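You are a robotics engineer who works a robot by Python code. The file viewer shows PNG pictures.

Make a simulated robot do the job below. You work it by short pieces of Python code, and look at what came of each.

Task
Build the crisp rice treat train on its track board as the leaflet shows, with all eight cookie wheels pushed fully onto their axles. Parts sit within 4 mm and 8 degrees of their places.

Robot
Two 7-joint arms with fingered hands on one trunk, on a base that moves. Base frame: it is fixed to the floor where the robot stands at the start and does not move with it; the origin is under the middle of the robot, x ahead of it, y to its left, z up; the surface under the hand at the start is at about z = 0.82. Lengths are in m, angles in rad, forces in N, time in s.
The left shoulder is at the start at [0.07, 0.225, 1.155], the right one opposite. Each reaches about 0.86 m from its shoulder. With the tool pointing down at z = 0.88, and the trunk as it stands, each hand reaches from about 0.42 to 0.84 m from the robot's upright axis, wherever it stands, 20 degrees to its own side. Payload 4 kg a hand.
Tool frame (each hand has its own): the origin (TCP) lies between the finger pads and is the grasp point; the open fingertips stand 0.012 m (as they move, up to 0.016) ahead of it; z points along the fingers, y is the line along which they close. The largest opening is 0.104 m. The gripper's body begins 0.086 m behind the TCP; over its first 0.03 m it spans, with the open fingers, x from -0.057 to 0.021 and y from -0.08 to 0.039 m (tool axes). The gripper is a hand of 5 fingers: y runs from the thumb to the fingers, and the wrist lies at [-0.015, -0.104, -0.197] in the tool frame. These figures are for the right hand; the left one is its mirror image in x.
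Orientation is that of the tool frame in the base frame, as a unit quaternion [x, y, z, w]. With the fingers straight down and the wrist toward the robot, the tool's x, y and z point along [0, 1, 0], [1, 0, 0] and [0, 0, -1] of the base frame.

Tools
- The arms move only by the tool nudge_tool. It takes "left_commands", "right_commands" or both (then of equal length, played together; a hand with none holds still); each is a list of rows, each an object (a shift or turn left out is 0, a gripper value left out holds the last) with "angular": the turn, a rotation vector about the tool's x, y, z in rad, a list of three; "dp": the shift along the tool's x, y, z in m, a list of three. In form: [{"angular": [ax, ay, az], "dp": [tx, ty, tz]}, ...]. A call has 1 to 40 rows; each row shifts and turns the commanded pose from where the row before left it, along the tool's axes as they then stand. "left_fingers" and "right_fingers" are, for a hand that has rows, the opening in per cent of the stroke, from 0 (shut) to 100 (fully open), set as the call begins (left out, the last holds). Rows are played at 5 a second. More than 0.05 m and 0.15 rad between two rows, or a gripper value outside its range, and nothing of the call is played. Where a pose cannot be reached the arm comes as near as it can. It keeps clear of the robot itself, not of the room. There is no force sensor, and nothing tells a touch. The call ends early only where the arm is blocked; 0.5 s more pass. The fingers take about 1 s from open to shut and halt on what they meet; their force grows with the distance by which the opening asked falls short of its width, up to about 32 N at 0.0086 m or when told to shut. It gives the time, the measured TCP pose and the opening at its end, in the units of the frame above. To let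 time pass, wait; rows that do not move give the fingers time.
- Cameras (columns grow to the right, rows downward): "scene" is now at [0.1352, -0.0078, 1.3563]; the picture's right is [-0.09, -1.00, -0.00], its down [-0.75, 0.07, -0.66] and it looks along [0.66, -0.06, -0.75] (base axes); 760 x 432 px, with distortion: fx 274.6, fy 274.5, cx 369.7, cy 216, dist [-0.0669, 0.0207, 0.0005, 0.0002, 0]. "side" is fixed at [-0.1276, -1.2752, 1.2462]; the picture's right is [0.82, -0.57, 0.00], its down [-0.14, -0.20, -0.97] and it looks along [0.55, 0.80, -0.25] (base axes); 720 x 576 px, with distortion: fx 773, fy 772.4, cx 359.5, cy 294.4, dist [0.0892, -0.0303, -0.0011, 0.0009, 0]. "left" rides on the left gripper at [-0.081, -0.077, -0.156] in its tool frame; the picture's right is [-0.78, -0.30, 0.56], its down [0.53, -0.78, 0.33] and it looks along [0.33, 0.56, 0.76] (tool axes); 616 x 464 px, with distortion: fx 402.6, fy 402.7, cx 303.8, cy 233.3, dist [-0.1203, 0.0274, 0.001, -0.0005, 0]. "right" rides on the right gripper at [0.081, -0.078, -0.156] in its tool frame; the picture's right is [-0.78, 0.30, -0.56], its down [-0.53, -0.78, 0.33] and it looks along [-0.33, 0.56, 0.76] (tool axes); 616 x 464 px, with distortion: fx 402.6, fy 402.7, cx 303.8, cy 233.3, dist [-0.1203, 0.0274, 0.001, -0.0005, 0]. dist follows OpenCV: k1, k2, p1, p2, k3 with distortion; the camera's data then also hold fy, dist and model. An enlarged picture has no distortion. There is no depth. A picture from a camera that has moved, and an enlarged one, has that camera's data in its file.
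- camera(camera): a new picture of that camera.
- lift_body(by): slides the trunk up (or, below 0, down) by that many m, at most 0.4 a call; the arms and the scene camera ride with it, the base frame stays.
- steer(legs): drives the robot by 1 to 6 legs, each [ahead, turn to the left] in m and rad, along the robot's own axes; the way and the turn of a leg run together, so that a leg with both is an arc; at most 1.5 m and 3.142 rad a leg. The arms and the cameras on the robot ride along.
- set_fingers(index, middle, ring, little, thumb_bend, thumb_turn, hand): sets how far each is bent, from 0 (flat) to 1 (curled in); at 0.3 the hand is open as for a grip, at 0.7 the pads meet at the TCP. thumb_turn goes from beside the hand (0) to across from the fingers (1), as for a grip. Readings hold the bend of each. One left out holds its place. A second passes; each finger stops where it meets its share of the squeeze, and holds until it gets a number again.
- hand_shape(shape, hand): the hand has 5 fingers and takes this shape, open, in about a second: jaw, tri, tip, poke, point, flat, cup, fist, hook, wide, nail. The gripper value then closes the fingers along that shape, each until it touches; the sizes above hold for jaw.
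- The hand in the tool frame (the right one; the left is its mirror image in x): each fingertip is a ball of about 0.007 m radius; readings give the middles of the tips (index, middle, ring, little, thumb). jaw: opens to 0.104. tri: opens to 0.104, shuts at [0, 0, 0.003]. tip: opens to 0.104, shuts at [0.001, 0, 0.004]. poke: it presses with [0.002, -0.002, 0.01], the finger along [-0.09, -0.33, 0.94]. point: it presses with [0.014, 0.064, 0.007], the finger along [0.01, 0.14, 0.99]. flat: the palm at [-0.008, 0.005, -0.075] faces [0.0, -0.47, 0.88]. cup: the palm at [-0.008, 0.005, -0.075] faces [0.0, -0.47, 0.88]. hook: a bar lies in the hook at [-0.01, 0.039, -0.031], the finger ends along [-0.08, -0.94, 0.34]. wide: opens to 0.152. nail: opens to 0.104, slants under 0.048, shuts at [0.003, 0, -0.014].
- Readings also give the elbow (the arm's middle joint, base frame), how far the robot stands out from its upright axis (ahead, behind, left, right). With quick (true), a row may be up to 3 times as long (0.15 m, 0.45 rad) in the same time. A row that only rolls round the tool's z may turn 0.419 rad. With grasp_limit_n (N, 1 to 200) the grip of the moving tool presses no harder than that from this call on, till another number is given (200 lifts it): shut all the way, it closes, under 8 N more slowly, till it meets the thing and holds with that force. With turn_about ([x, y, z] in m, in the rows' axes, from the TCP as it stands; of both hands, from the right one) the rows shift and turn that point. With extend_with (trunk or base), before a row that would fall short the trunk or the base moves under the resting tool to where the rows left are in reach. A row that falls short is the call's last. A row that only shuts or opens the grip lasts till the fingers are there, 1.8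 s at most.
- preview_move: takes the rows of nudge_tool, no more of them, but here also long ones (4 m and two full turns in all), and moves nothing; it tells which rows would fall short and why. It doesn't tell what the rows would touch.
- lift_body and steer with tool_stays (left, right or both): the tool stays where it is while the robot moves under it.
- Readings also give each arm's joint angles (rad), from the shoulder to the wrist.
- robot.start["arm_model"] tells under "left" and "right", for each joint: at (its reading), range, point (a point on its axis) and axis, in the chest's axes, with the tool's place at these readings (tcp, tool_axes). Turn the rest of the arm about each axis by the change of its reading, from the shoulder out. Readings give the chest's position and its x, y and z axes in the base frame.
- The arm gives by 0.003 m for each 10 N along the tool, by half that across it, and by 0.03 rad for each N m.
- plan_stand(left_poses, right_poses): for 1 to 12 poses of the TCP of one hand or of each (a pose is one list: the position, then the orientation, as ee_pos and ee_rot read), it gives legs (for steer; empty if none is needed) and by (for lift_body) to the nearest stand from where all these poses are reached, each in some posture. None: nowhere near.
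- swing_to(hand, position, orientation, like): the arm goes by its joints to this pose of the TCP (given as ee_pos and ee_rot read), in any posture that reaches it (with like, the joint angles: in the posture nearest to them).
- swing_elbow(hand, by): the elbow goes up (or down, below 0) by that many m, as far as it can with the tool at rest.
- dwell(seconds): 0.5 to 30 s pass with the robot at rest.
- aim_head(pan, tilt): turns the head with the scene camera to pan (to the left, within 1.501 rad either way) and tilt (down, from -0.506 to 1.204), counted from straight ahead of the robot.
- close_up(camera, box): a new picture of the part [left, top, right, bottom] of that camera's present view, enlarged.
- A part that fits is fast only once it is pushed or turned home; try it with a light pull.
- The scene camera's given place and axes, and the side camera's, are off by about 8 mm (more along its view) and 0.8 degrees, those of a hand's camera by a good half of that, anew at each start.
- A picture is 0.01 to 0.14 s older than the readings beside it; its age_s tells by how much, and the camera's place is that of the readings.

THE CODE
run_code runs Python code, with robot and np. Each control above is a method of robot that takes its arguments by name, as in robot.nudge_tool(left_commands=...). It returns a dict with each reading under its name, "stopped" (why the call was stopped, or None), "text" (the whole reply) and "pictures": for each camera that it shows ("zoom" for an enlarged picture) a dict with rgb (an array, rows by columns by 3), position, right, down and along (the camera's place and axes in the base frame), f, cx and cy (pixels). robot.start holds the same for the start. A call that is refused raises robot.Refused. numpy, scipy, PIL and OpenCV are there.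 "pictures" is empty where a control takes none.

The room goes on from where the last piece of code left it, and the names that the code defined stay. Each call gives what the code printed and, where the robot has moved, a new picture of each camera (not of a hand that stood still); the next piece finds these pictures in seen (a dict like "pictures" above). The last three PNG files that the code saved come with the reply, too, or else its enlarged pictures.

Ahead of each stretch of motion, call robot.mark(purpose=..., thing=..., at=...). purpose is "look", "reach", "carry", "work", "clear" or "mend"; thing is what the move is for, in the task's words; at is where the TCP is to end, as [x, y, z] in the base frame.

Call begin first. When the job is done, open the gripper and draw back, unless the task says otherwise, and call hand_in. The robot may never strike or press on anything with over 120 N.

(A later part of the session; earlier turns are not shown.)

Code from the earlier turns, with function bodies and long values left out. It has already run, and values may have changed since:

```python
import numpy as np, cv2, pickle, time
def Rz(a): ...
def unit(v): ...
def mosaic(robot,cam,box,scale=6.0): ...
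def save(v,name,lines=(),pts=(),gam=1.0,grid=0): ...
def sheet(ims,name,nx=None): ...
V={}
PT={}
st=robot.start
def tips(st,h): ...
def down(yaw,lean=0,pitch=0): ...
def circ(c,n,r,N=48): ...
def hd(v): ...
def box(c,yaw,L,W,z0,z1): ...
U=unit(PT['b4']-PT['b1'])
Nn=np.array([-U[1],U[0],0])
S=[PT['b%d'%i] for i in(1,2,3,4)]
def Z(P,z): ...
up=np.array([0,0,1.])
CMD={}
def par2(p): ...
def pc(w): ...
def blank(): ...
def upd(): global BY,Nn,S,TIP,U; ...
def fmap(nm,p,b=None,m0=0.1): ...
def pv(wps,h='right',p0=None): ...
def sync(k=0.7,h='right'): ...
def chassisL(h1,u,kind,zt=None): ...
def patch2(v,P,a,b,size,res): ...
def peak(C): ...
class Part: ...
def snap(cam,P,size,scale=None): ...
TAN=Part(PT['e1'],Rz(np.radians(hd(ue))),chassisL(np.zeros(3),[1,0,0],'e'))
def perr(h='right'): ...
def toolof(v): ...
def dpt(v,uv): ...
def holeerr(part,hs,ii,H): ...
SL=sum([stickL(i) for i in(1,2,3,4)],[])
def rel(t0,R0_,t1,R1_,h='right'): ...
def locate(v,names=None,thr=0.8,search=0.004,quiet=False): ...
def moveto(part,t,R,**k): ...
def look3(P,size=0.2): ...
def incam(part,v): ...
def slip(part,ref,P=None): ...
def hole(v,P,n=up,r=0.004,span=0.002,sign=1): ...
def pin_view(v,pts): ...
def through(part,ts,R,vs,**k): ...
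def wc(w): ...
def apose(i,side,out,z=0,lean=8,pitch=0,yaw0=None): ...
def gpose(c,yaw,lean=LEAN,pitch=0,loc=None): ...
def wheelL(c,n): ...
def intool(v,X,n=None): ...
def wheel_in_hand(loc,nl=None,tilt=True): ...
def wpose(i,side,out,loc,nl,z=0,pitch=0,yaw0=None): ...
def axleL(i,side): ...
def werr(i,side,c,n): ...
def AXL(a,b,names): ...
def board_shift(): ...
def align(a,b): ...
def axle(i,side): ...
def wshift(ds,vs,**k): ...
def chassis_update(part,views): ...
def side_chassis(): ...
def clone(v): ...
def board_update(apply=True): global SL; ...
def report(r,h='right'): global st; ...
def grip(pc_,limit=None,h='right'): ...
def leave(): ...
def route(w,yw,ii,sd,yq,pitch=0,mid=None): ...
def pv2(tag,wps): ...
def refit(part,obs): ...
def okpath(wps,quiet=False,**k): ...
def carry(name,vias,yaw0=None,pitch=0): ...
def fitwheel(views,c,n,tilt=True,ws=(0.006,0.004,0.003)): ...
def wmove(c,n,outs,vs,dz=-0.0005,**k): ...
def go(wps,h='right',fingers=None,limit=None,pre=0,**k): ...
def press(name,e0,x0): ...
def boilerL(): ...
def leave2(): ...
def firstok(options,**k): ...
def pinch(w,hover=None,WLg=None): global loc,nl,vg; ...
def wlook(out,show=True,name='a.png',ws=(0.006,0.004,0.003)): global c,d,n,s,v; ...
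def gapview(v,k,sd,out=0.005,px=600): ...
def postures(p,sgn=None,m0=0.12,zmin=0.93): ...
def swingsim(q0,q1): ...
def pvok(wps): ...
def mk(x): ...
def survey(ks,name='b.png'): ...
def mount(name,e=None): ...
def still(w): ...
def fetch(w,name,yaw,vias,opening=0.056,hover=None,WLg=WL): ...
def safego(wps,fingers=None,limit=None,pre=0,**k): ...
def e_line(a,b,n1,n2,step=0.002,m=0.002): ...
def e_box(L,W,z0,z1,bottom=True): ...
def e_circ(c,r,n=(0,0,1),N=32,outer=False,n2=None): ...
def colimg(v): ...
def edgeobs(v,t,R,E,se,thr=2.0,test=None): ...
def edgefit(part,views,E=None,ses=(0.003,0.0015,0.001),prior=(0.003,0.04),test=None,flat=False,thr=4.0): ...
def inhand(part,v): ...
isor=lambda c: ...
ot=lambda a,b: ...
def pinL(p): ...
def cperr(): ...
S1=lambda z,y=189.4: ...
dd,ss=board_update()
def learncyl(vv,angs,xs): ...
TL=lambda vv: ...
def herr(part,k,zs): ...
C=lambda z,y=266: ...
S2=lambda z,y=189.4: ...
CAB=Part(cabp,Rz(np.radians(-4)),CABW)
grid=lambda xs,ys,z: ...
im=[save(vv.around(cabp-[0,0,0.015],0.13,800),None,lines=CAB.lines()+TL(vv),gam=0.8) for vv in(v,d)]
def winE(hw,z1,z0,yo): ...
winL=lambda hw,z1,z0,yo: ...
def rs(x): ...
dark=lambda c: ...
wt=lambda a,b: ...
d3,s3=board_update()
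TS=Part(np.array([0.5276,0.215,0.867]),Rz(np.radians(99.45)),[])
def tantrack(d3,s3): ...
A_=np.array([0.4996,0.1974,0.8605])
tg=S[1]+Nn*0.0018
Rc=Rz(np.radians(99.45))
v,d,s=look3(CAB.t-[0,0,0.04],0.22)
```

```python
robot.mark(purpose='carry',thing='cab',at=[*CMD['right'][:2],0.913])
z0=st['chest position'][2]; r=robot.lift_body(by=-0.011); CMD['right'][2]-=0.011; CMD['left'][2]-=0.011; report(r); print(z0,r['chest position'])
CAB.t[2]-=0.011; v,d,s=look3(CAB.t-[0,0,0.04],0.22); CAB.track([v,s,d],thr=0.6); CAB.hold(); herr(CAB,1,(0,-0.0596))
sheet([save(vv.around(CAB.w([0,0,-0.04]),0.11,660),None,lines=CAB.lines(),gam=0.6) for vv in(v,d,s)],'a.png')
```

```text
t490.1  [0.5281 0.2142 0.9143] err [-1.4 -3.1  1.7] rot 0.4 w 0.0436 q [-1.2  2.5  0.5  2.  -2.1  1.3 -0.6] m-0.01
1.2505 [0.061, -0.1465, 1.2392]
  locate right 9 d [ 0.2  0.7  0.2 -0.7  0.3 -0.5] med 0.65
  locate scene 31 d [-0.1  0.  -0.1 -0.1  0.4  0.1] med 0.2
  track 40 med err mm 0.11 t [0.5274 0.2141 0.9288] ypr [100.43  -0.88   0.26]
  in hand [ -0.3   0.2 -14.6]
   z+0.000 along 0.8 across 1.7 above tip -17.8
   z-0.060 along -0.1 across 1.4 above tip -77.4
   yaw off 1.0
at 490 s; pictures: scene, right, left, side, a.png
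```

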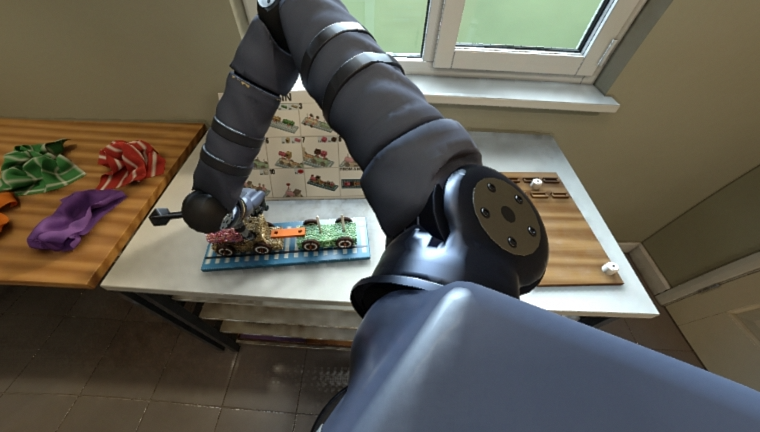

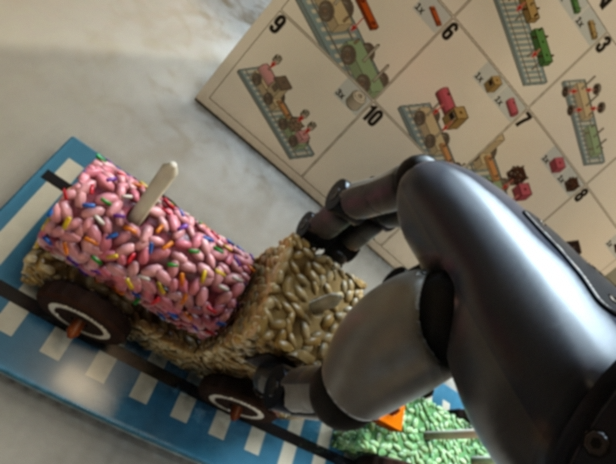

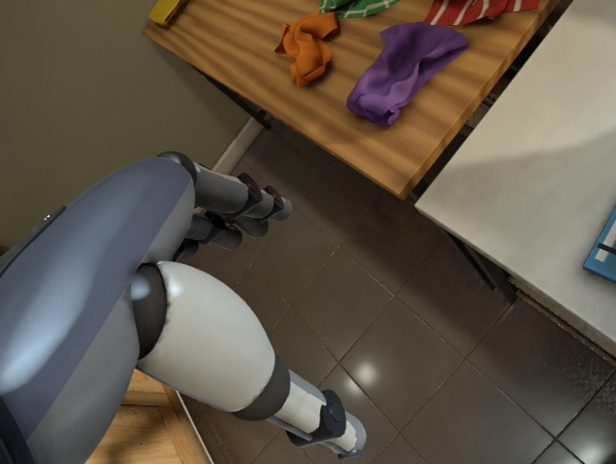

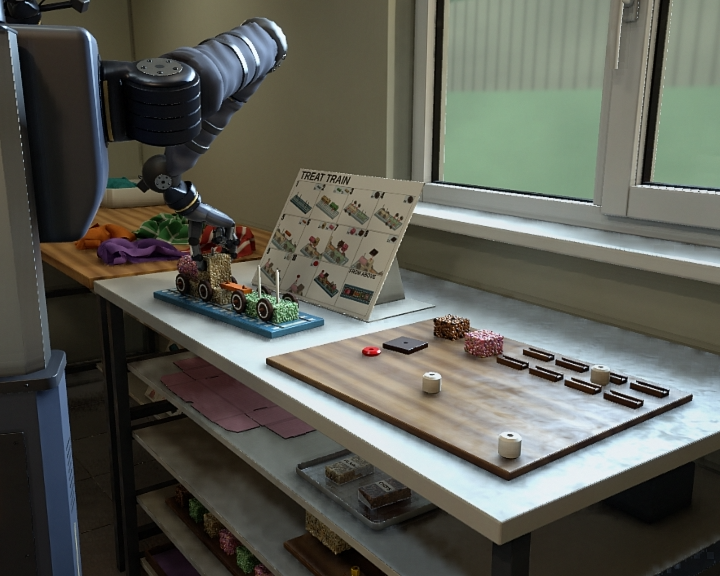

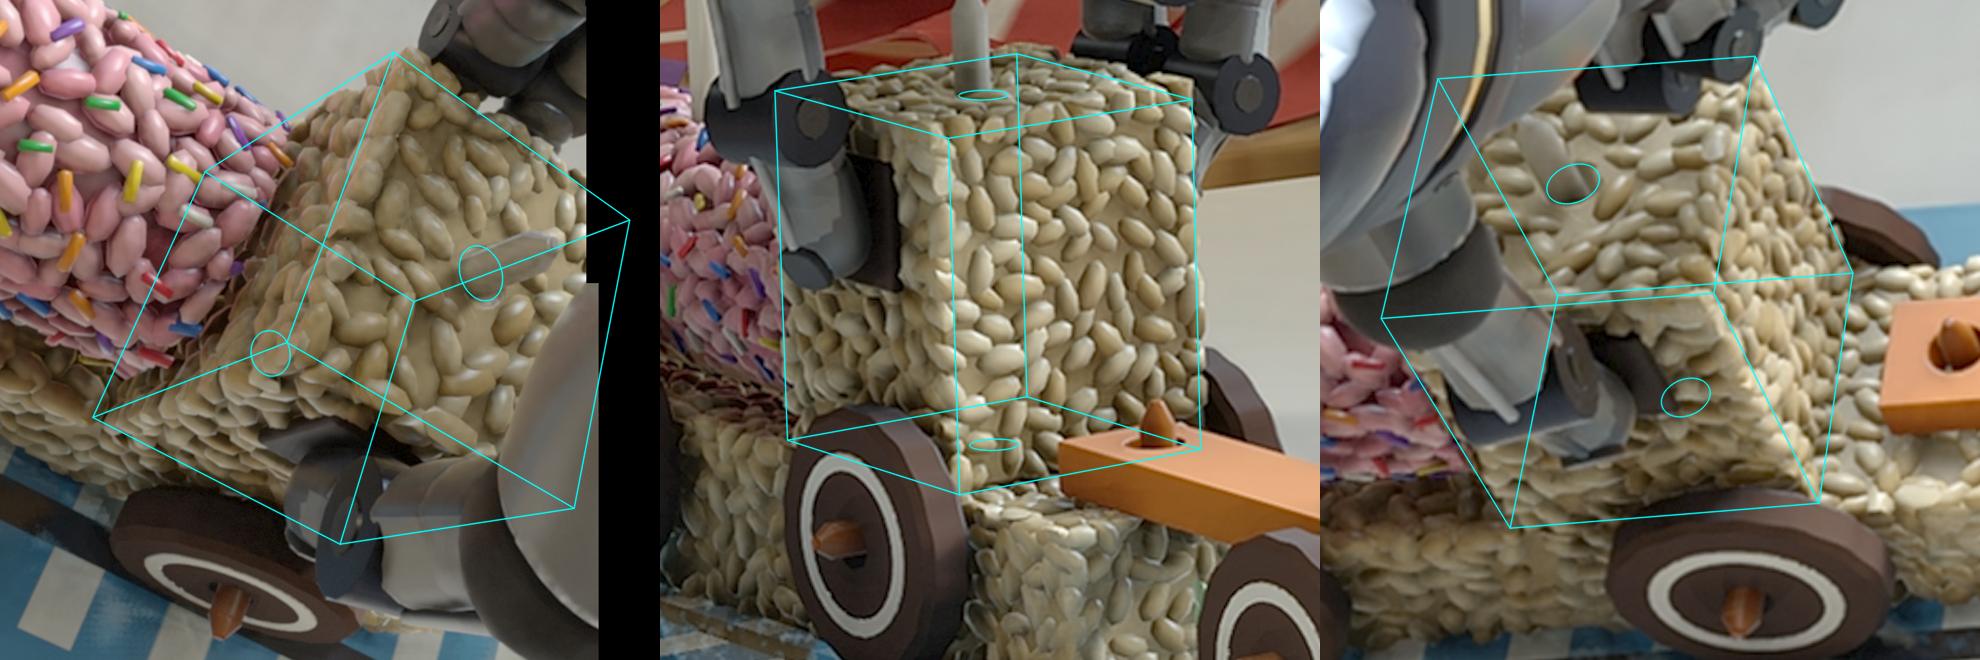

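```python
robot.mark(purpose='clear',thing='cab',at=[*CMD['right'][:2],0.975])
grip(pc(0.066))
v,d,s=look3(CAB.t-[0,0,0.04],0.22); CAB.track([v,s,d],thr=0.6); herr(CAB,1,(0,-0.0596)); survey([(1,-1),(0,-1)])
Wn=np.array([0.4982,0.1971,0.8605]); c0=CMD['right'].copy(); up0=[*c0[:2],0.975,*c0[3:]]
F=Wn-Nn*0.011+[0,0,0.009]
pk=PT['pink']
for nm,(y,ln,pt) in dict(a40=(369.4,0,-40),a30=(369.4,0,-30),b=(279.4,0,0),b10=(279.4,10,0),bm=(279.4,-10,0),c=(459.4,-35,0),c2=(459.4,35,0),d=(414,20,-25),d2=(414,-20,-25)).items():
    w=[up0,[*(F-Nn*0.05)[:2],0.97,y,ln,pt],[*(F-Nn*0.02),y,ln,pt],[*F,y,ln,pt],[*(F-Nn*0.05)[:2],0.98,y,ln,pt]]
    k=pvok(w); print(nm,np.round(down(y,ln,pt)[:,2],2),k)
    if k[0]==99:
        for yy in(268.5,358.5,448.5): print('    pink',yy,pvok(w+[[0.66,-0.12,1.0,(y+yy)/2,0,0],[*pk[:2],0.95,yy,0,0],[*pk[:2],0.858,yy,0,0]]))
    fmap('   ',[*F,y,ln,pt])
```

```text
t491.9  [0.5283 0.2162 0.9142] err [-1.2 -1.1  1.6] rot 0.3 w 0.0673 q [-1.2  2.5  0.5  2.  -2.1  1.3 -0.6] m-0.01
  locate right 8 d [-0.1 -0.2 -1.2 -0.1  0.7  0. ] med 0.51
  locate scene 31 d [ 0.   0.   0.2 -0.   0.1 -0.1] med 0.14
  track 37 med err mm 0.09 t [0.5275 0.2141 0.9287] ypr [100.43  -1.07   0.66]
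   z+0.000 along 0.8 across 1.9 above tip -18.0
   z-0.060 along -0.3 across 1.2 above tip -77.5
   yaw off 1.0
  board moved: stick1 [-0.  0.  0.] stick4 [-0.1  0.   0. ] 30
  track 4 med err mm 0.05 t [0.5271 0.2146 0.867 ] ypr [99.9  0.   0. ]
  track 28 med err mm 0.07 t [0.5505 0.0592 0.8672] ypr [-80.94   0.     0.  ]
  wheel [0.4982 0.1971 0.8605] hd 9.1 tilt -0.2 [72, 72] res 0.13
1 -1  vs axle: out 6.5 along -0.7 up -1.8 mm; yaw -0.8 tilt 0.2
  wheel [0.4849 0.2861 0.8605] hd 9.7 tilt -0.1 [72, 71] res 0.15
0 -1  vs axle: out 4.3 along -0.9 up -1.8 mm; yaw -0.2 tilt 0.1
a40 [ 0.63  0.1  -0.77] (1, ' 2: joint 1, 2 at its end (1 is at the s')
   :
a30 [ 0.49  0.08 -0.87] (1, ' 2: joint 1, 2 at its end (1 is at the s')
   :
      lo+ psi 54..54 best 54 m0.11 ez1.22 q[ 1.6 0.4 -2.5 1.9 -2.3 1.9 -0.2]
      lo- psi 54..54 best 54 m0.10 ez1.22 q[ 1.6 0.4 -2.5 1.9 0.8 -1.9 2.9]
b [ 0.  0. -1.] (1, ' 2: joint 1, 2 at its end (1 is at the s')
   :
      lo+ psi 47..86 best 63 m0.38 ez1.23 q[ 1.6 0.6 -2.2 1.4 -1.3 1.6 0.2]
      lo- psi 63..86 best 81 m0.14 ez1.18 q[ 1.4 0.7 -1.8 1.4 1.6 -1.8 -2.9]
b10 [ 0.17  0.03 -0.98] (1, ' 2: joint 1, 2 at its end (1 is at the s')
   :
      lo+ psi 47..83 best 63 m0.36 ez1.23 q[ 1.6 0.5 -2.2 1.5 -1.4 1.6 0.4]
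      lo- psi 47..83 best 65 m0.30 ez1.22 q[ 1.5 0.6 -2.1 1.5 1.7 -1.7 -2.7]
bm [-0.17 -0.03 -0.98] (1, ' 2: joint 1, 2 at its end (1 is at the s')
   :
      lo+ psi 47..86 best 59 m0.37 ez1.23 q[ 1.6 0.6 -2.2 1.3 -1.1 1.6 0. ]
c [ 0.57  0.09 -0.82] (2, ' 3: joint 1, 5 at its end (1 is at the s')
   :
      lo- psi 59..135 best 68 m0.31 ez1.21 q[ 1.5 1. -2.2 2.2 0.1 -1.2 1.1]
c2 [-0.57 -0.09 -0.82] (2, ' 3: joint 1 at its end (1 is at the shou')
   :
      lo+ psi -81..-45 best -60 m0.30 ez1.22 q[ 1.5 -0.1 2.3 1.6 2.  1.7 1.2]
      lo+ psi 54..144 best 65 m0.59 ez1.20 q[ 1.3 1.2 -2.  1.6 -0.5 0.6 2.4]
      lo- psi -81..-45 best -60 m0.30 ez1.22 q[ 1.5 -0.1 2.3 1.6 -1.2 -1.7 -1.9]
      lo- psi 63..144 best 101 m0.94 ez1.09 q[ 0.3 1.1 -0.6 1.6 1.9 -1. -0.4]
d [-0.    0.52 -0.85] (1, ' 2: joint 2, 5 at its end (1 is at the s')
   :
      lo+ psi 56..108 best 74 m0.19 ez1.15 q[ 0.8 1.2 -1.7 2.2 2.7 1.1 -0.8]
      lo- psi 56..135 best 63 m0.33 ez1.18 q[ 1.2 1.2 -2.2 2.2 -0.5 -1.2 2.5]
d2 [ 0.5   0.16 -0.85] (1, ' 2: joint 1, 2 at its end (1 is at the s')
   :
      lo+ psi 110..135 best 135 m0.25 ez0.97 q[-0.  0.7 -0.6 2.2 2.6 1.4 -2.2]
      lo- psi 59..135 best 83 m0.35 ez1.13 q[ 1.  0.9 -1.9 2.2 -0.2 -1.7 1.6]
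at 492 s; pictures: scene, right, side, b.png
```

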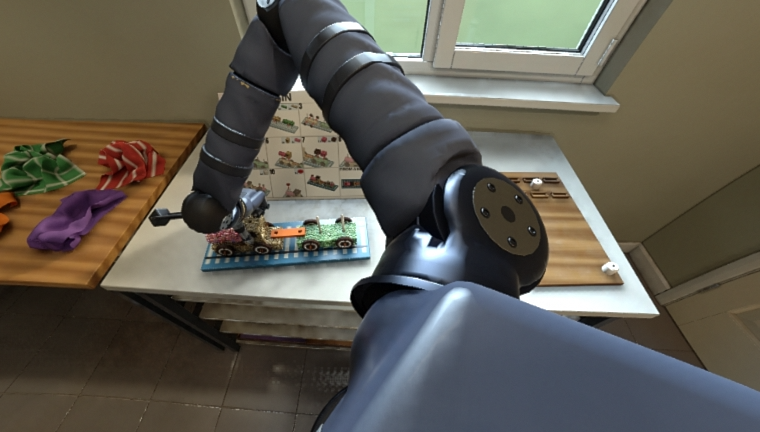

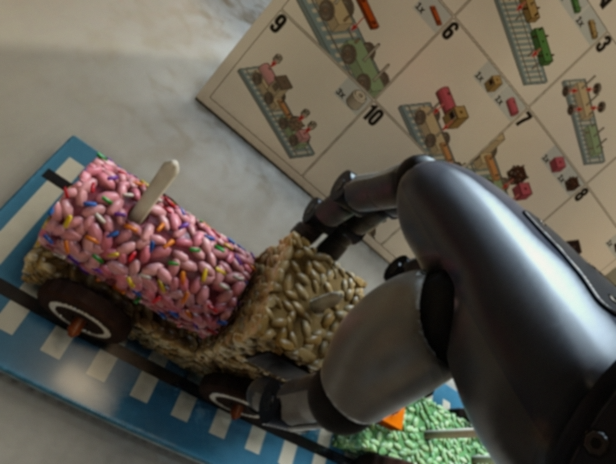

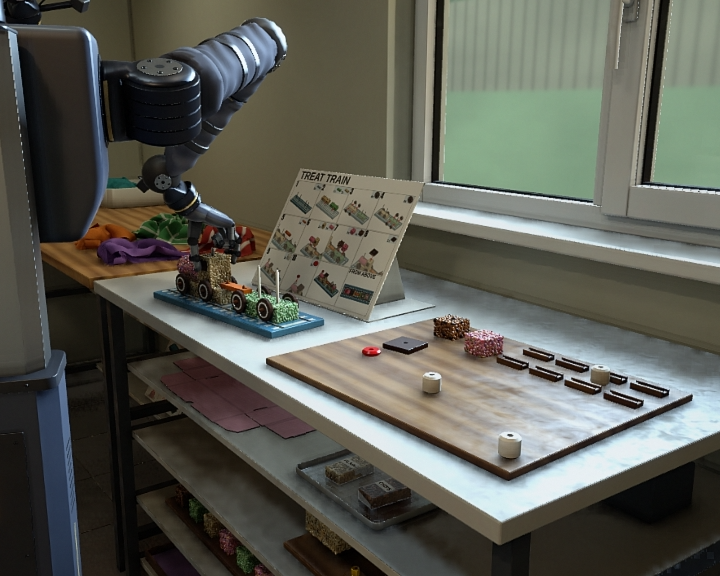

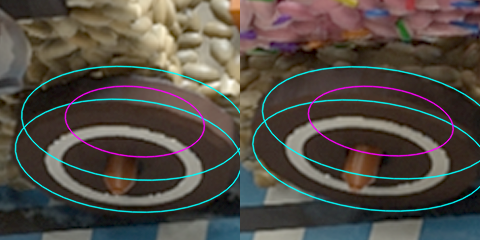

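```python
ch=PT['choc']
def trial(P,y0,k,y1,zg,zp,start,vias1,vias2):
    res=[]
    for n1,v1 in vias1.items():
        w=start+v1+[[*P[:2],0.95,y0,0,0],[*P[:2],zg,y0,0,0],[*P[:2],0.95,y0,0,0]]; a=pvok(w)
        if a[0]!=99: res.append('%s x%d%s'%(n1,a[0],a[1][3:16])); continue
        for n2,v2 in vias2.items():
            b=pvok(w+v2+[[*S[k][:2],0.985,y1,0,0],[*S[k][:2],zp,y1,0,0]]); res.append('%s/%s %s'%(n1,n2,'OK' if b[0]==99 else 'x%d%s'%(b[0]-len(w),b[1][3:16])))
    print(y0,y1,res)
for P,yy,k in((ch,7.5,2),(pk,-1.5,3)):
    for y0,y1 in((yy+450,549.4),(yy+360,549.4),(yy+270,189.4),(yy+180,189.4),(yy+360,369.4),(yy+540,549.4)):
        trial(P,y0,k,y1,0.861,0.895,[up0],dict(s=[],a=[[0.68,-0.1,1.0,(369+y0)/2,0,0]]),dict(s=[],a=[[0.66,-0.15,1.0,y1,0,0]]))
blank()
```

```text
457.5 549.4 ['s/s x0 joint 2, 5 a', 's/a x0 joint 5, 7 a', 'a/s x0 joint 2, 5 a', 'a/a x0 joint 5, 7 a']
367.5 549.4 ['s/s x0 joint 2, 5 a', 's/a x0 joint 5, 7 a', 'a/s x0 joint 2, 5 a', 'a/a x0 joint 5, 7 a']
277.5 189.4 ['s/s OK', 's/a OK', 'a/s OK', 'a/a OK']
187.5 189.4 ['s/s OK', 's/a OK', 'a/s OK', 'a/a OK']
367.5 369.4 ['s/s OK', 's/a x1 joint 4 at i', 'a/s OK', 'a/a x1 joint 4 at i']
547.5 549.4 ['s x1 joint 5, 7 a', 'a x2 joint 5, 7 a']
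448.5 549.4 ['s/s x0 joint 2, 5, ', 's/a x0 joint 5, 7 a', 'a/s x0 joint 2, 5, ', 'a/a x0 joint 5, 7 a']
358.5 549.4 ['s/s x0 joint 2, 5 a', 's/a x0 joint 5, 7 a', 'a/s x0 joint 2, 5 a', 'a/a x0 joint 5, 7 a']
268.5 189.4 ['s/s OK', 's/a OK', 'a/s OK', 'a/a OK']
178.5 189.4 ['s/s OK', 's/a OK', 'a/s OK', 'a/a OK']
358.5 369.4 ['s/s x0 joint 4 at i', 's/a x1 joint 4 at i', 'a/s x0 joint 4 at i', 'a/a x1 joint 4 at i']
538.5 549.4 ['s x1 joint 5, 7 a', 'a x2 joint 5, 7 a']
at 492 s; pictures: scene, side, z.png
```

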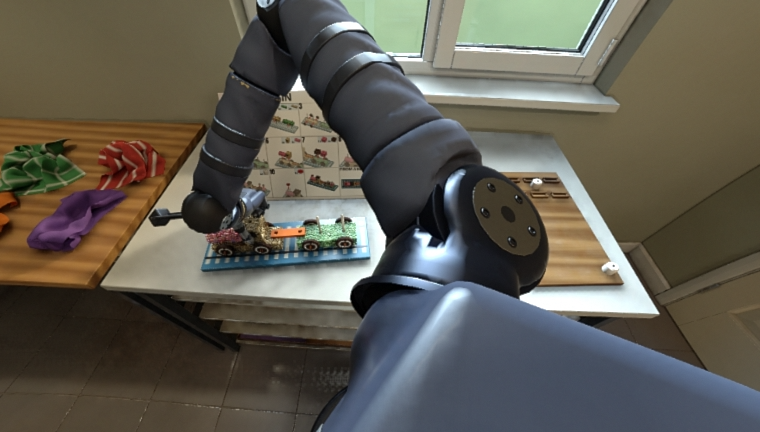

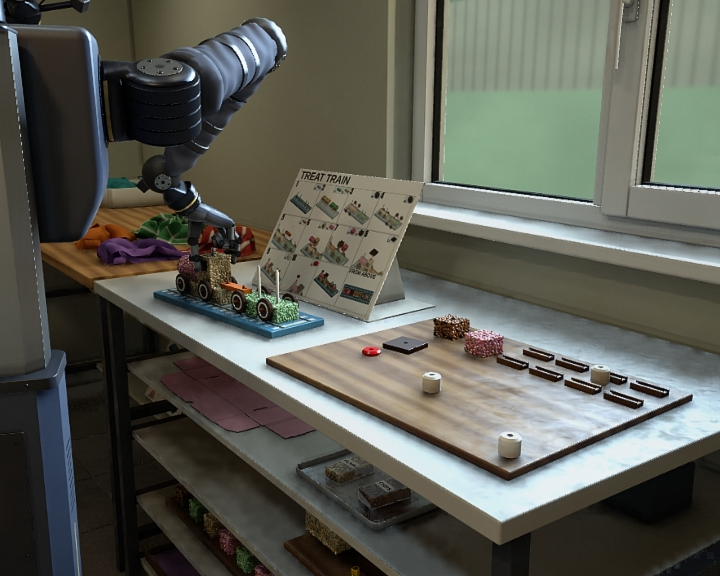

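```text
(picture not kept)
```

```python
def cubeW(L,H=0.0305): return box([0,0],0,L,L,-H,0)+[circ(np.zeros(3),up,0.004),circ(np.array([0,0,-H]),up,0.004)]
def unmoved(nm,P,size=0.05):
    d=snap('side',P,size+0.04); r_=0.0004; A=patch2(V['dT'],P,*np.linalg.svd(unit(P-d.pos0)[None])[2][1:],size,r_); B=patch2(d,P,*np.linalg.svd(unit(P-d.pos0)[None])[2][1:],size+0.01,r_)
    pk_=peak(cv2.matchTemplate(B,A,cv2.TM_CCOEFF_NORMED)); print('  ',nm,'shift mm',None if pk_ is None else np.round([pk_[0]*.4,pk_[1]*.4,pk_[2]],2)); return pk_ is not None and max(abs(pk_[0]),abs(pk_[1]))<2.5
V['dT']=V['d0']
for nm in('choc','pink','roof','red','mB','mC'): unmoved(nm,PT[nm]-[0,0,0.008],0.04)
CH=Part(ch,Rz(np.radians(7.5)),cubeW(0.045))
g=gpose(CH.w([0,0,-0.008]),277.5,0,0,loc=np.array([0,-0.0008,0.004])); g[0]+=0.0003; g[1]+=0.001
robot.mark(purpose='reach',thing='chocolate cube',at=g[:3]); c0=CMD['right'].copy()
o=firstok([[[*c0[:2],0.94,*c0[3:],0.016],[*c0[:2],0.985,*c0[3:],0.03]]+via+[[*g[:2],0.95,*g[3:]],[*g[:2],0.888,*g[3:],0.025]] for via in([[0.65,-0.1,0.985,322,0,0]],[[0.68,-0.1,0.99,322,0,0]])],v=0.046,blend=0.03)
safego(o,fingers=pc(0.064),v=0.046,blend=0.03)
v=mosaic(robot,'right',[60,130,420,464],3.5); d=snap('side',ch,0.14); T=tips(st,'right')
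print(hole(v,ch,span=0.003),ch)
sheet([save(vv.around(ch-[0,0,0.005],0.13,900),None,lines=CH.lines()+TL(vv),gam=0.7) for vv in(v,d)],'a.png')
```

```text
choc shift mm [-0.03  0.03  0.99]
   pink shift mm [-0.05  0.04  0.74]
   roof shift mm [-0.09  0.02  0.78]
   red shift mm [ 0.03 -0.51  0.49]
   mB shift mm [0.53 0.09 0.61]
   mC shift mm [0.46 0.04 0.41]
route 0
t496.8  [ 0.772  -0.2651  0.8871] err [-0.9 -3.8 -0.9] rot 0.4 w 0.0643 q [ 0.2  1.9 -1.2  1.6 -1.6  1.1 -0.6] m0.65
(array([ 0.774 , -0.2608,  0.8635]), np.float32(33.29445)) [ 0.7725 -0.2616  0.8635]
at 497 s; pictures: scene, right, side, a.png
```

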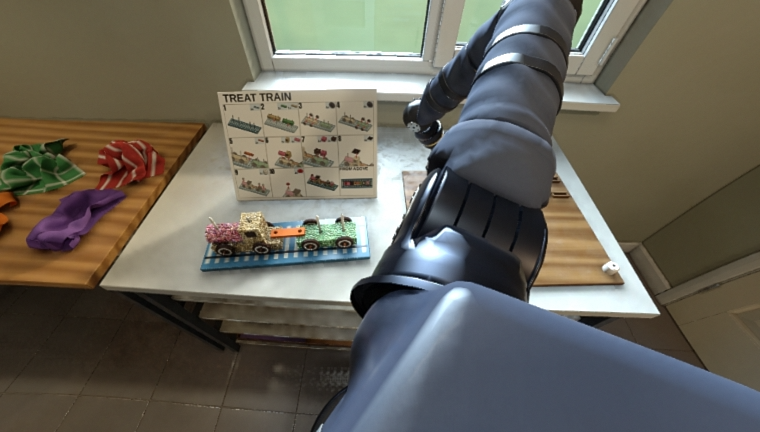

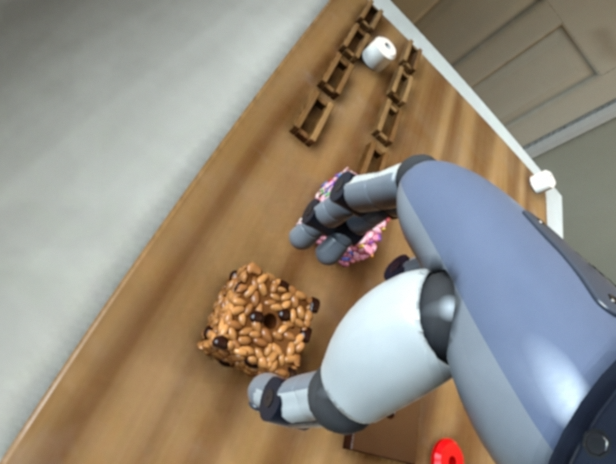

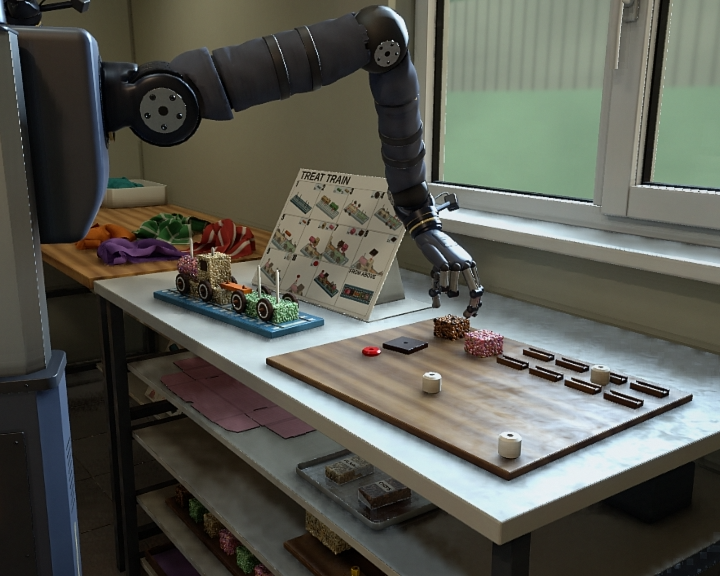

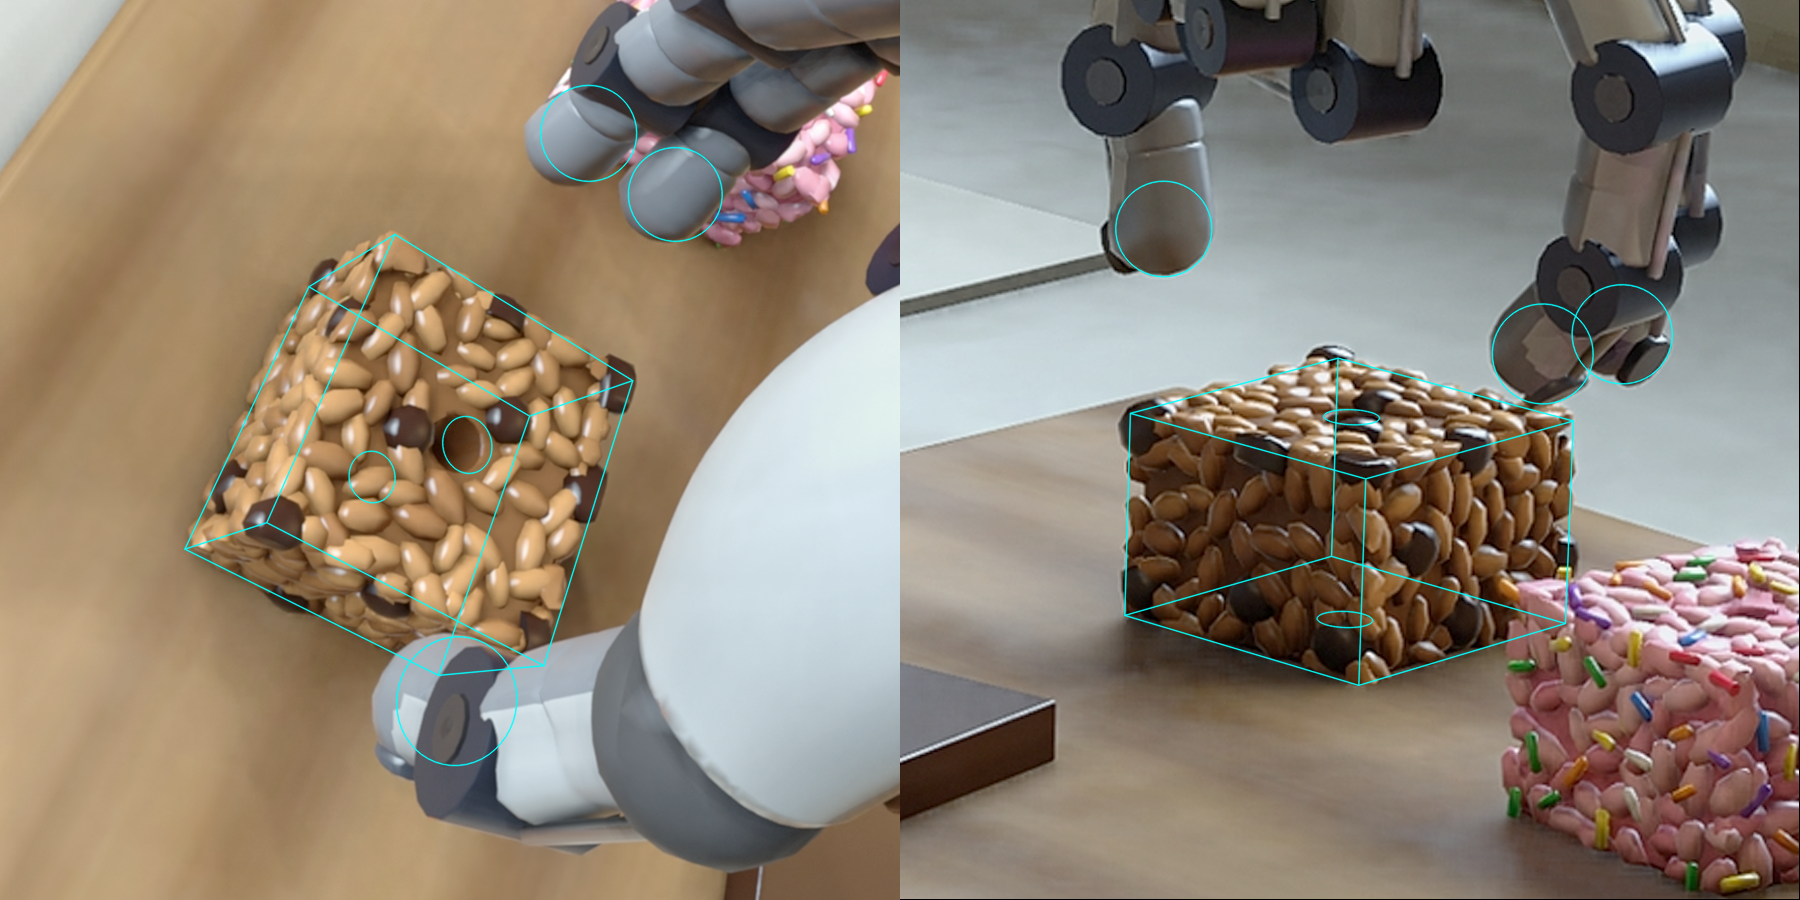

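```python
def centre(part,depth,dy=-0.0008):
    T=tips(st,'right'); m=(T[0]+T[1])/4+T[4]/2; P,R=par2(CMD['right']); return part.w([0,0,-depth])+R[:,1]*0-m
e=centre(CH,0.0085)+[0.0005,0.0004,0]; print(e); c0=CMD['right'].copy()
safego([[*(c0[:3]+e*[1,1,0.3]),*c0[3:],0.009],[*(c0[:3]+e),*c0[3:],0.009]],blend=0.004) if False else go([[*(c0[:3]+e*[1,1,0.3]),*c0[3:],0.009],[*(c0[:3]+e),*c0[3:],0.009]],blend=0.004)
print('left mm',np.round(centre(CH,0.0085)*1e3,1)); assert np.abs(centre(CH,0.0085)).max()<0.0025
def learncube(part,v,d,L):
    part.F=[]; part.learn(v,grid((-0.008,0.003,0.014),(-0.014,-0.005,0.005,0.014),0.0012),size=0.012)
    h=L/2
    for vv in(v,d):
        for a,b,pts in(((0,1,0),(0,0,1),[[h,y,-0.017] for y in(-0.012,0,0.012)]),((0,0,1),(0,1,0),[[-h,y,-0.017] for y in(-0.012,0,0.012)]),((1,0,0),(0,0,1),[[x,-h,-0.022] for x in(-0.014,0.014)]),((0,0,1),(1,0,0),[[x,h,-0.022] for x in(-0.014,0.014)])):
            if (part.R@np.cross(a,b))@unit(vv.pose()[0]-part.w(pts[0]))>0.25: part.learn(vv,pts,a=a,b=b,size=0.012)
v=mosaic(robot,'right',[130,160,400,464],3.5); d=snap('side',ch,0.12); CH.t=Z(ch+[0.0004,0.0002,0],ch[2]); 
hv=hole(v,CH.t,span=0.003); print(hv); pin_view(v,[CH.t]); learncube(CH,v,d,0.045); T=tips(st,'right')
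im=[save(vv.around(ch-[0,0,0.005],0.11,800),None,lines=CH.lines()+TL(vv),gam=0.7) for vv in(v,d)]
grip(0,12); print(st['right_fingertips'])
v=mosaic(robot,'right',[130,160,400,464],3.5); d=snap('side',ch,0.12); CH.track([v,d]); CH.hold(); T=tips(st,'right'); print(np.round((T[[0,1,4]]-CH.t)@CH.R*1e3,1))
sheet(im+[save(vv.around(ch-[0,0,0.005],0.11,800),None,lines=CH.lines()+TL(vv),gam=0.7) for vv in(v,d)],'a.png',2)
```

```text
[ 0.0007  0.0034 -0.0289]
t498.0  [ 0.7734 -0.2586  0.858 ] err [-0.2 -0.7 -1.1] rot 0.5 w 0.0643 q [ 0.2  1.8 -1.2  1.6 -1.7  1.1 -0.5] m0.73
left mm [-1.2 -3.5  0.2]
Traceback (most recent call last):
  File "code140", line 5, in <module>
    print('left mm',np.round(centre(CH,0.0085)*1e3,1)); assert np.abs(centre(CH,0.0085)).max()<0.0025
                                                               ^^^^^^^^^^^^^^^^^^^^^^^^^^^^^^^^^^^^^^
AssertionError
at 498 s; pictures: scene, right, side
```

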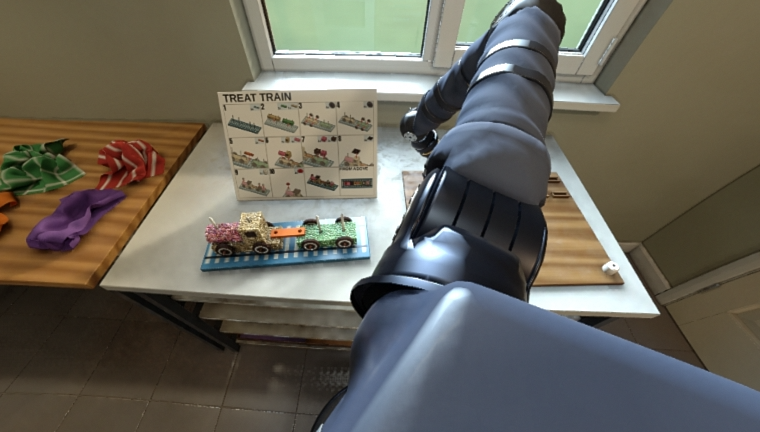

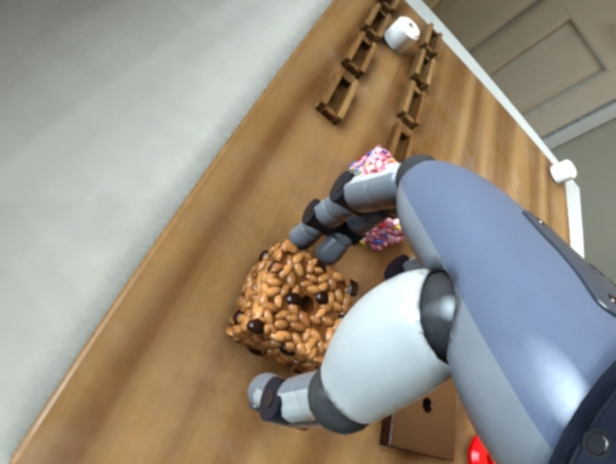

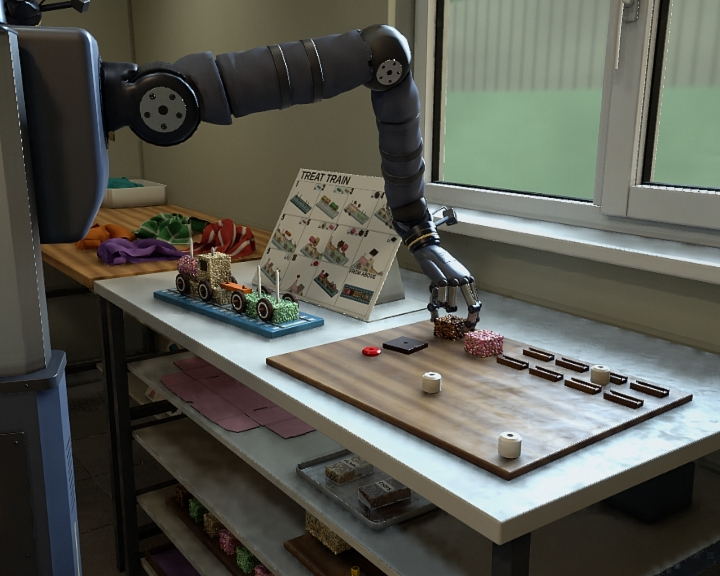

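```python
def learncube(part,v,d,L):
    part.F=[]; part.learn(v,grid((-0.008,0.003,0.014),(-0.014,-0.005,0.005,0.014),0.0012),size=0.012)
    h=L/2
    for vv in(v,d):
        for a,b,pts in(((0,1,0),(0,0,1),[[h,y,-0.017] for y in(-0.012,0,0.012)]),((0,0,1),(0,1,0),[[-h,y,-0.017] for y in(-0.012,0,0.012)]),((1,0,0),(0,0,1),[[x,-h,-0.022] for x in(-0.014,0.014)]),((0,0,1),(1,0,0),[[x,h,-0.022] for x in(-0.014,0.014)])):
            if (part.R@np.cross(a,b))@unit(vv.pose()[0]-part.w(pts[0]))>0.25: part.learn(vv,pts,a=a,b=b,size=0.012)
v=mosaic(robot,'right',[130,160,400,464],3.5); d=snap('side',ch,0.12); CH.t=ch+[0.0004,0.0002,0]
hv=hole(v,CH.t,span=0.004); print(hv,'in tool',np.round(intool(v,hv[0])*1e3,1)); T=tips(st,'right')
sheet([save(vv.around(ch-[0,0,0.005],0.11,800),None,lines=CH.lines()+TL(vv),pts=[hv[0]],gam=0.7) for vv in(v,d)],'a.png')
```

```text
(array([ 0.7736, -0.2609,  0.8635]), np.float32(29.704168)) in tool [-1.5  1.8 -5.8]
at 498 s; pictures: a.png
```

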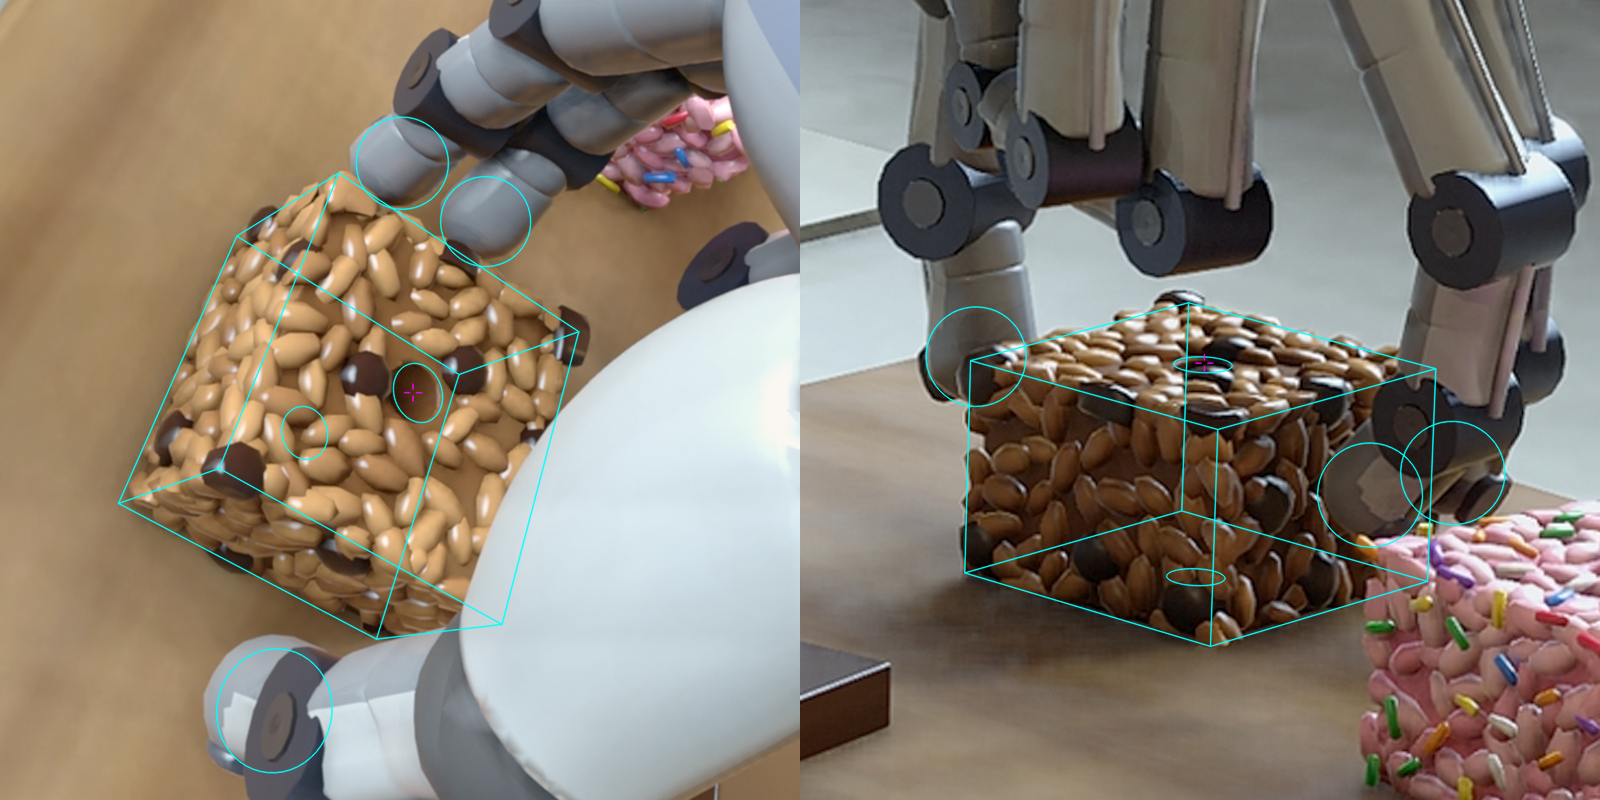

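```python
pin_view(v,[CH.t]); learncube(CH,v,d,0.045); P,R=par2(CMD['right'])
go([[*(P+R@[-0.001,0.0028,-0.0005]),*CMD['right'][3:]]]); grip(0,12); print(st['right_fingertips'])
v=mosaic(robot,'right',[130,160,400,464],3.5); d=snap('side',ch,0.12); CH.track([v,d]); CH.hold(); T=tips(st,'right'); print(np.round((T[[0,1,4]]-CH.t)@CH.R*1e3,1)); VG=v; CHref=incam(CH,v)
sheet([save(vv.around(ch-[0,0,0.005],0.11,800),None,lines=CH.lines()+TL(vv),gam=0.7) for vv in(v,d)],'a.png',2)
Rq=Rz(np.radians(hd(U))); e=rel(CH.t,CH.R,Z(S[2]-Nn*0.0005,TIP[2]+0.0305+0.008),Rq); print(e); c0=CMD['right'].copy()
for via in([],[[0.66,-0.13,0.99,235,0,0]],[[0.66,-0.15,0.99,195,0,0]]): print(okpath([[*c0[:2],0.93,*c0[3:],0.025]]+via+[[*e[:2],0.988,*e[3:]],[*e,0.012],[*e[:2],0.89,*e[3:]]],v=0.042,w=0.12,blend=0.04))
```

```text
pinned [ 0.6  0.  -0.  -0.   0.4 -0.1]
t498.8  [ 0.7732 -0.2611  0.8601] err [ 0.2 -0.3  0.5] rot 0.5 w 0.0643 q [ 0.2  1.8 -1.2  1.6 -1.7  1.1 -0.5] m0.72
t500.5  [ 0.7732 -0.261   0.8599] err [ 0.2 -0.2  0.3] rot 0.5 w 0.0406 q [ 0.2  1.8 -1.2  1.6 -1.7  1.1 -0.5] m0.72
[[0.008, 0.0266, 0.0042], [-0.0096, 0.0267, 0.0025], [-0.0258, -0.0068, -0.0603], [-0.0367, -0.0068, -0.0662], [0.0, -0.0299, 0.0036]]
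  track 19 med err mm 0.03 t [ 0.7717 -0.2603  0.8639] ypr [ 7.38 -0.09 -0.61]
  in hand [-1.4 -1.  -4. ]
[[  9.7 -27.3  -8.6]
 [ -7.9 -27.6  -6.9]
 [  1.1  29.1  -7.1]]
[  0.5506   0.0575   0.9666 189.5263  -0.086    0.6131]
True
True
True
at 501 s; pictures: scene, right, side, a.png
```

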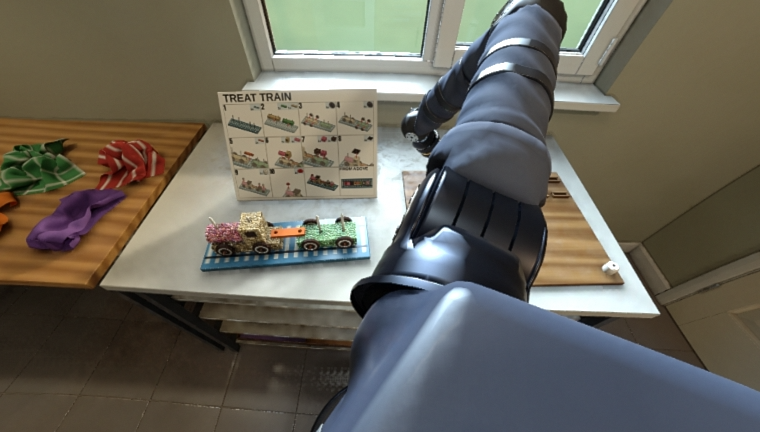

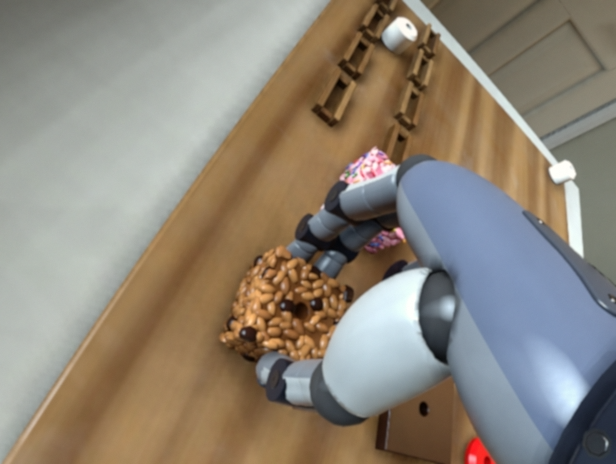

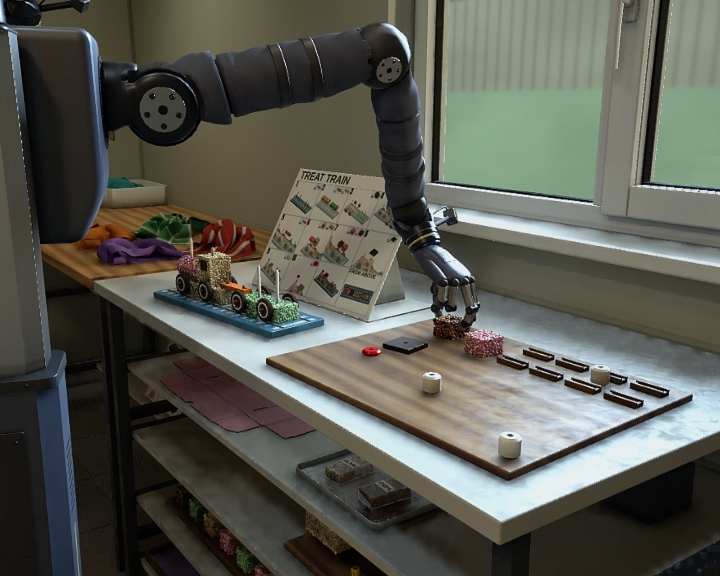

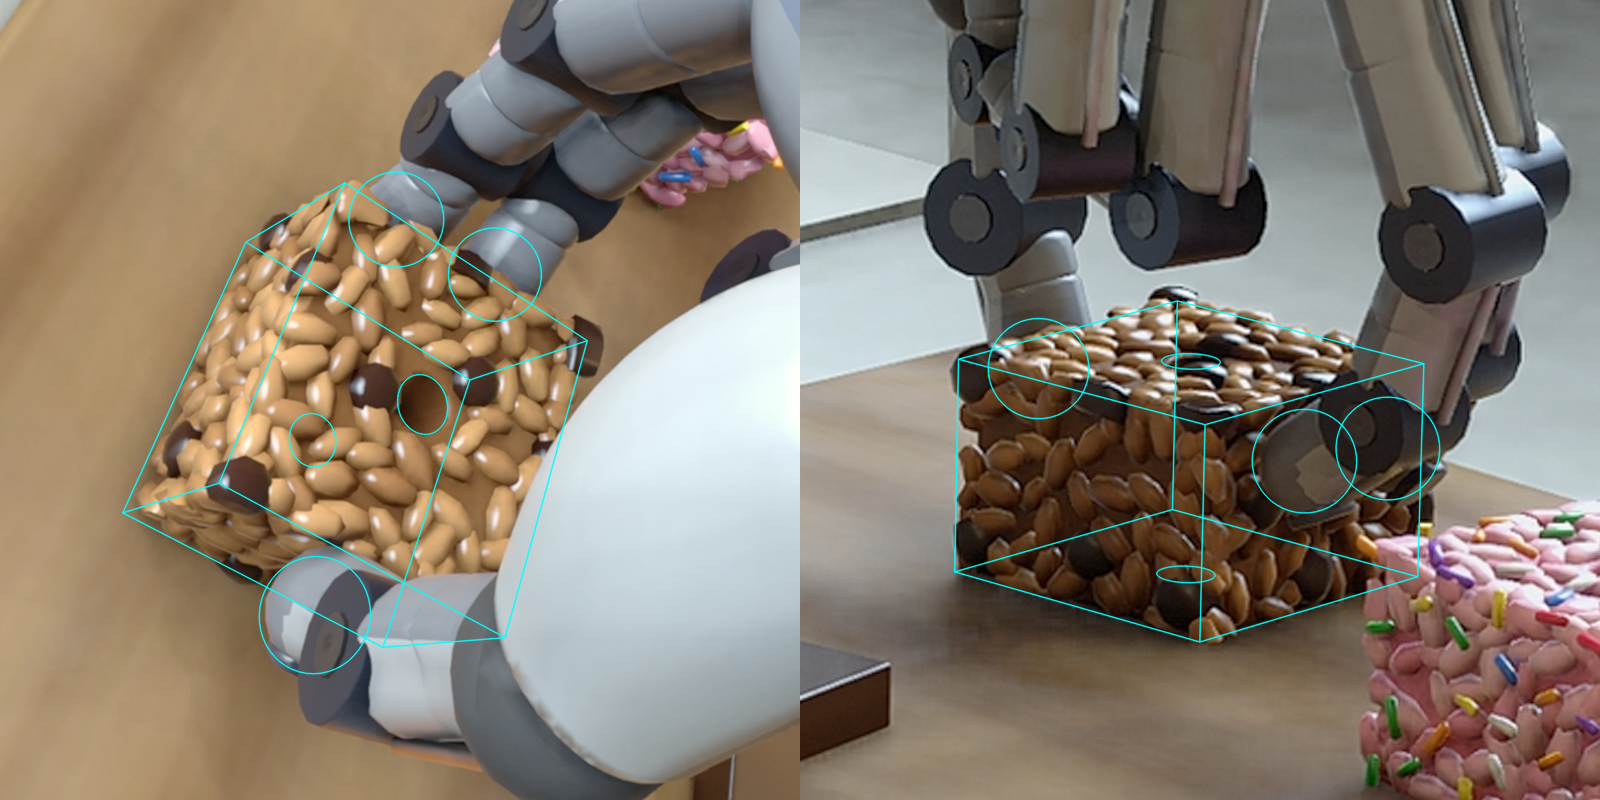

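```python
robot.mark(purpose='carry',thing='chocolate cube',at=[*e[:2],0.895])
safego([[*c0[:2],0.93,*c0[3:],0.025],[0.66,-0.13,0.99,235,0,0],[*e[:2],0.988,*e[3:]],[*e,0.012]],v=0.042,w=0.12,blend=0.04); print(st['right_fingertips']); assert st['right_width']>0.036
def overstick(part,k,ref,H,size=0.13,thr=0.6,name='a.png'):
    global v,d,s
    part.ride(); v,d,s=look3(part.t-[0,0,0.02],0.2); p,R=v.pose(); part.t=p+R@ref[0]; part.R=R@ref[1]; print('  no-slip pose:'); herr(part,k,(0,-H))
    part.track([v,s,d],thr=thr,searches=(0.003,0.002,0.001),prior=(0.003,0.03)); part.hold(); herr(part,k,(0,-H))
    sheet([save(vv.around(part.w([0,0,-H/2-0.005]),size,660),None,lines=part.lines()+SL,gam=0.7) for vv in(v,d,s)],name)
overstick(CH,2,CHref,0.0305,0.11)
```

```text
t504.6  [0.548  0.054  0.9672] err [-2.6 -3.5  0.6] rot 0.5 w 0.0397 q [ 0.3  1.3 -0.3  1.8 -1.2  1.7  1.4] m0.26
[[0.008, 0.0266, 0.0042], [-0.009, 0.025, 0.0041], [-0.0249, -0.0049, -0.065], [-0.0364, -0.0058, -0.0706], [0.0, -0.0299, 0.0036]]
  locate right 9 d [-0.1  0.2  0.5 -0.   0.   0.1] med 0.28
  locate scene 37 d [ 0.  -0.1 -0.  -0.1  0.2  0.2] med 0.1
  no-slip pose:
   z+0.000 along 3.2 across -1.4 above tip 38.5
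   z-0.030 along 3.1 across -1.7 above tip 8.0
   yaw off -0.1
  track 11 med err mm 0.06 t [0.5512 0.0563 0.9701] ypr [-80.9   -0.16  -0.93]
  in hand [-1.7 -3.5 -2.9]
   z+0.000 along 2.5 across -0.8 above tip 37.7
   z-0.030 along 2.6 across -1.3 above tip 7.2
   yaw off -0.3
at 505 s; pictures: scene, right, side, a.png
```

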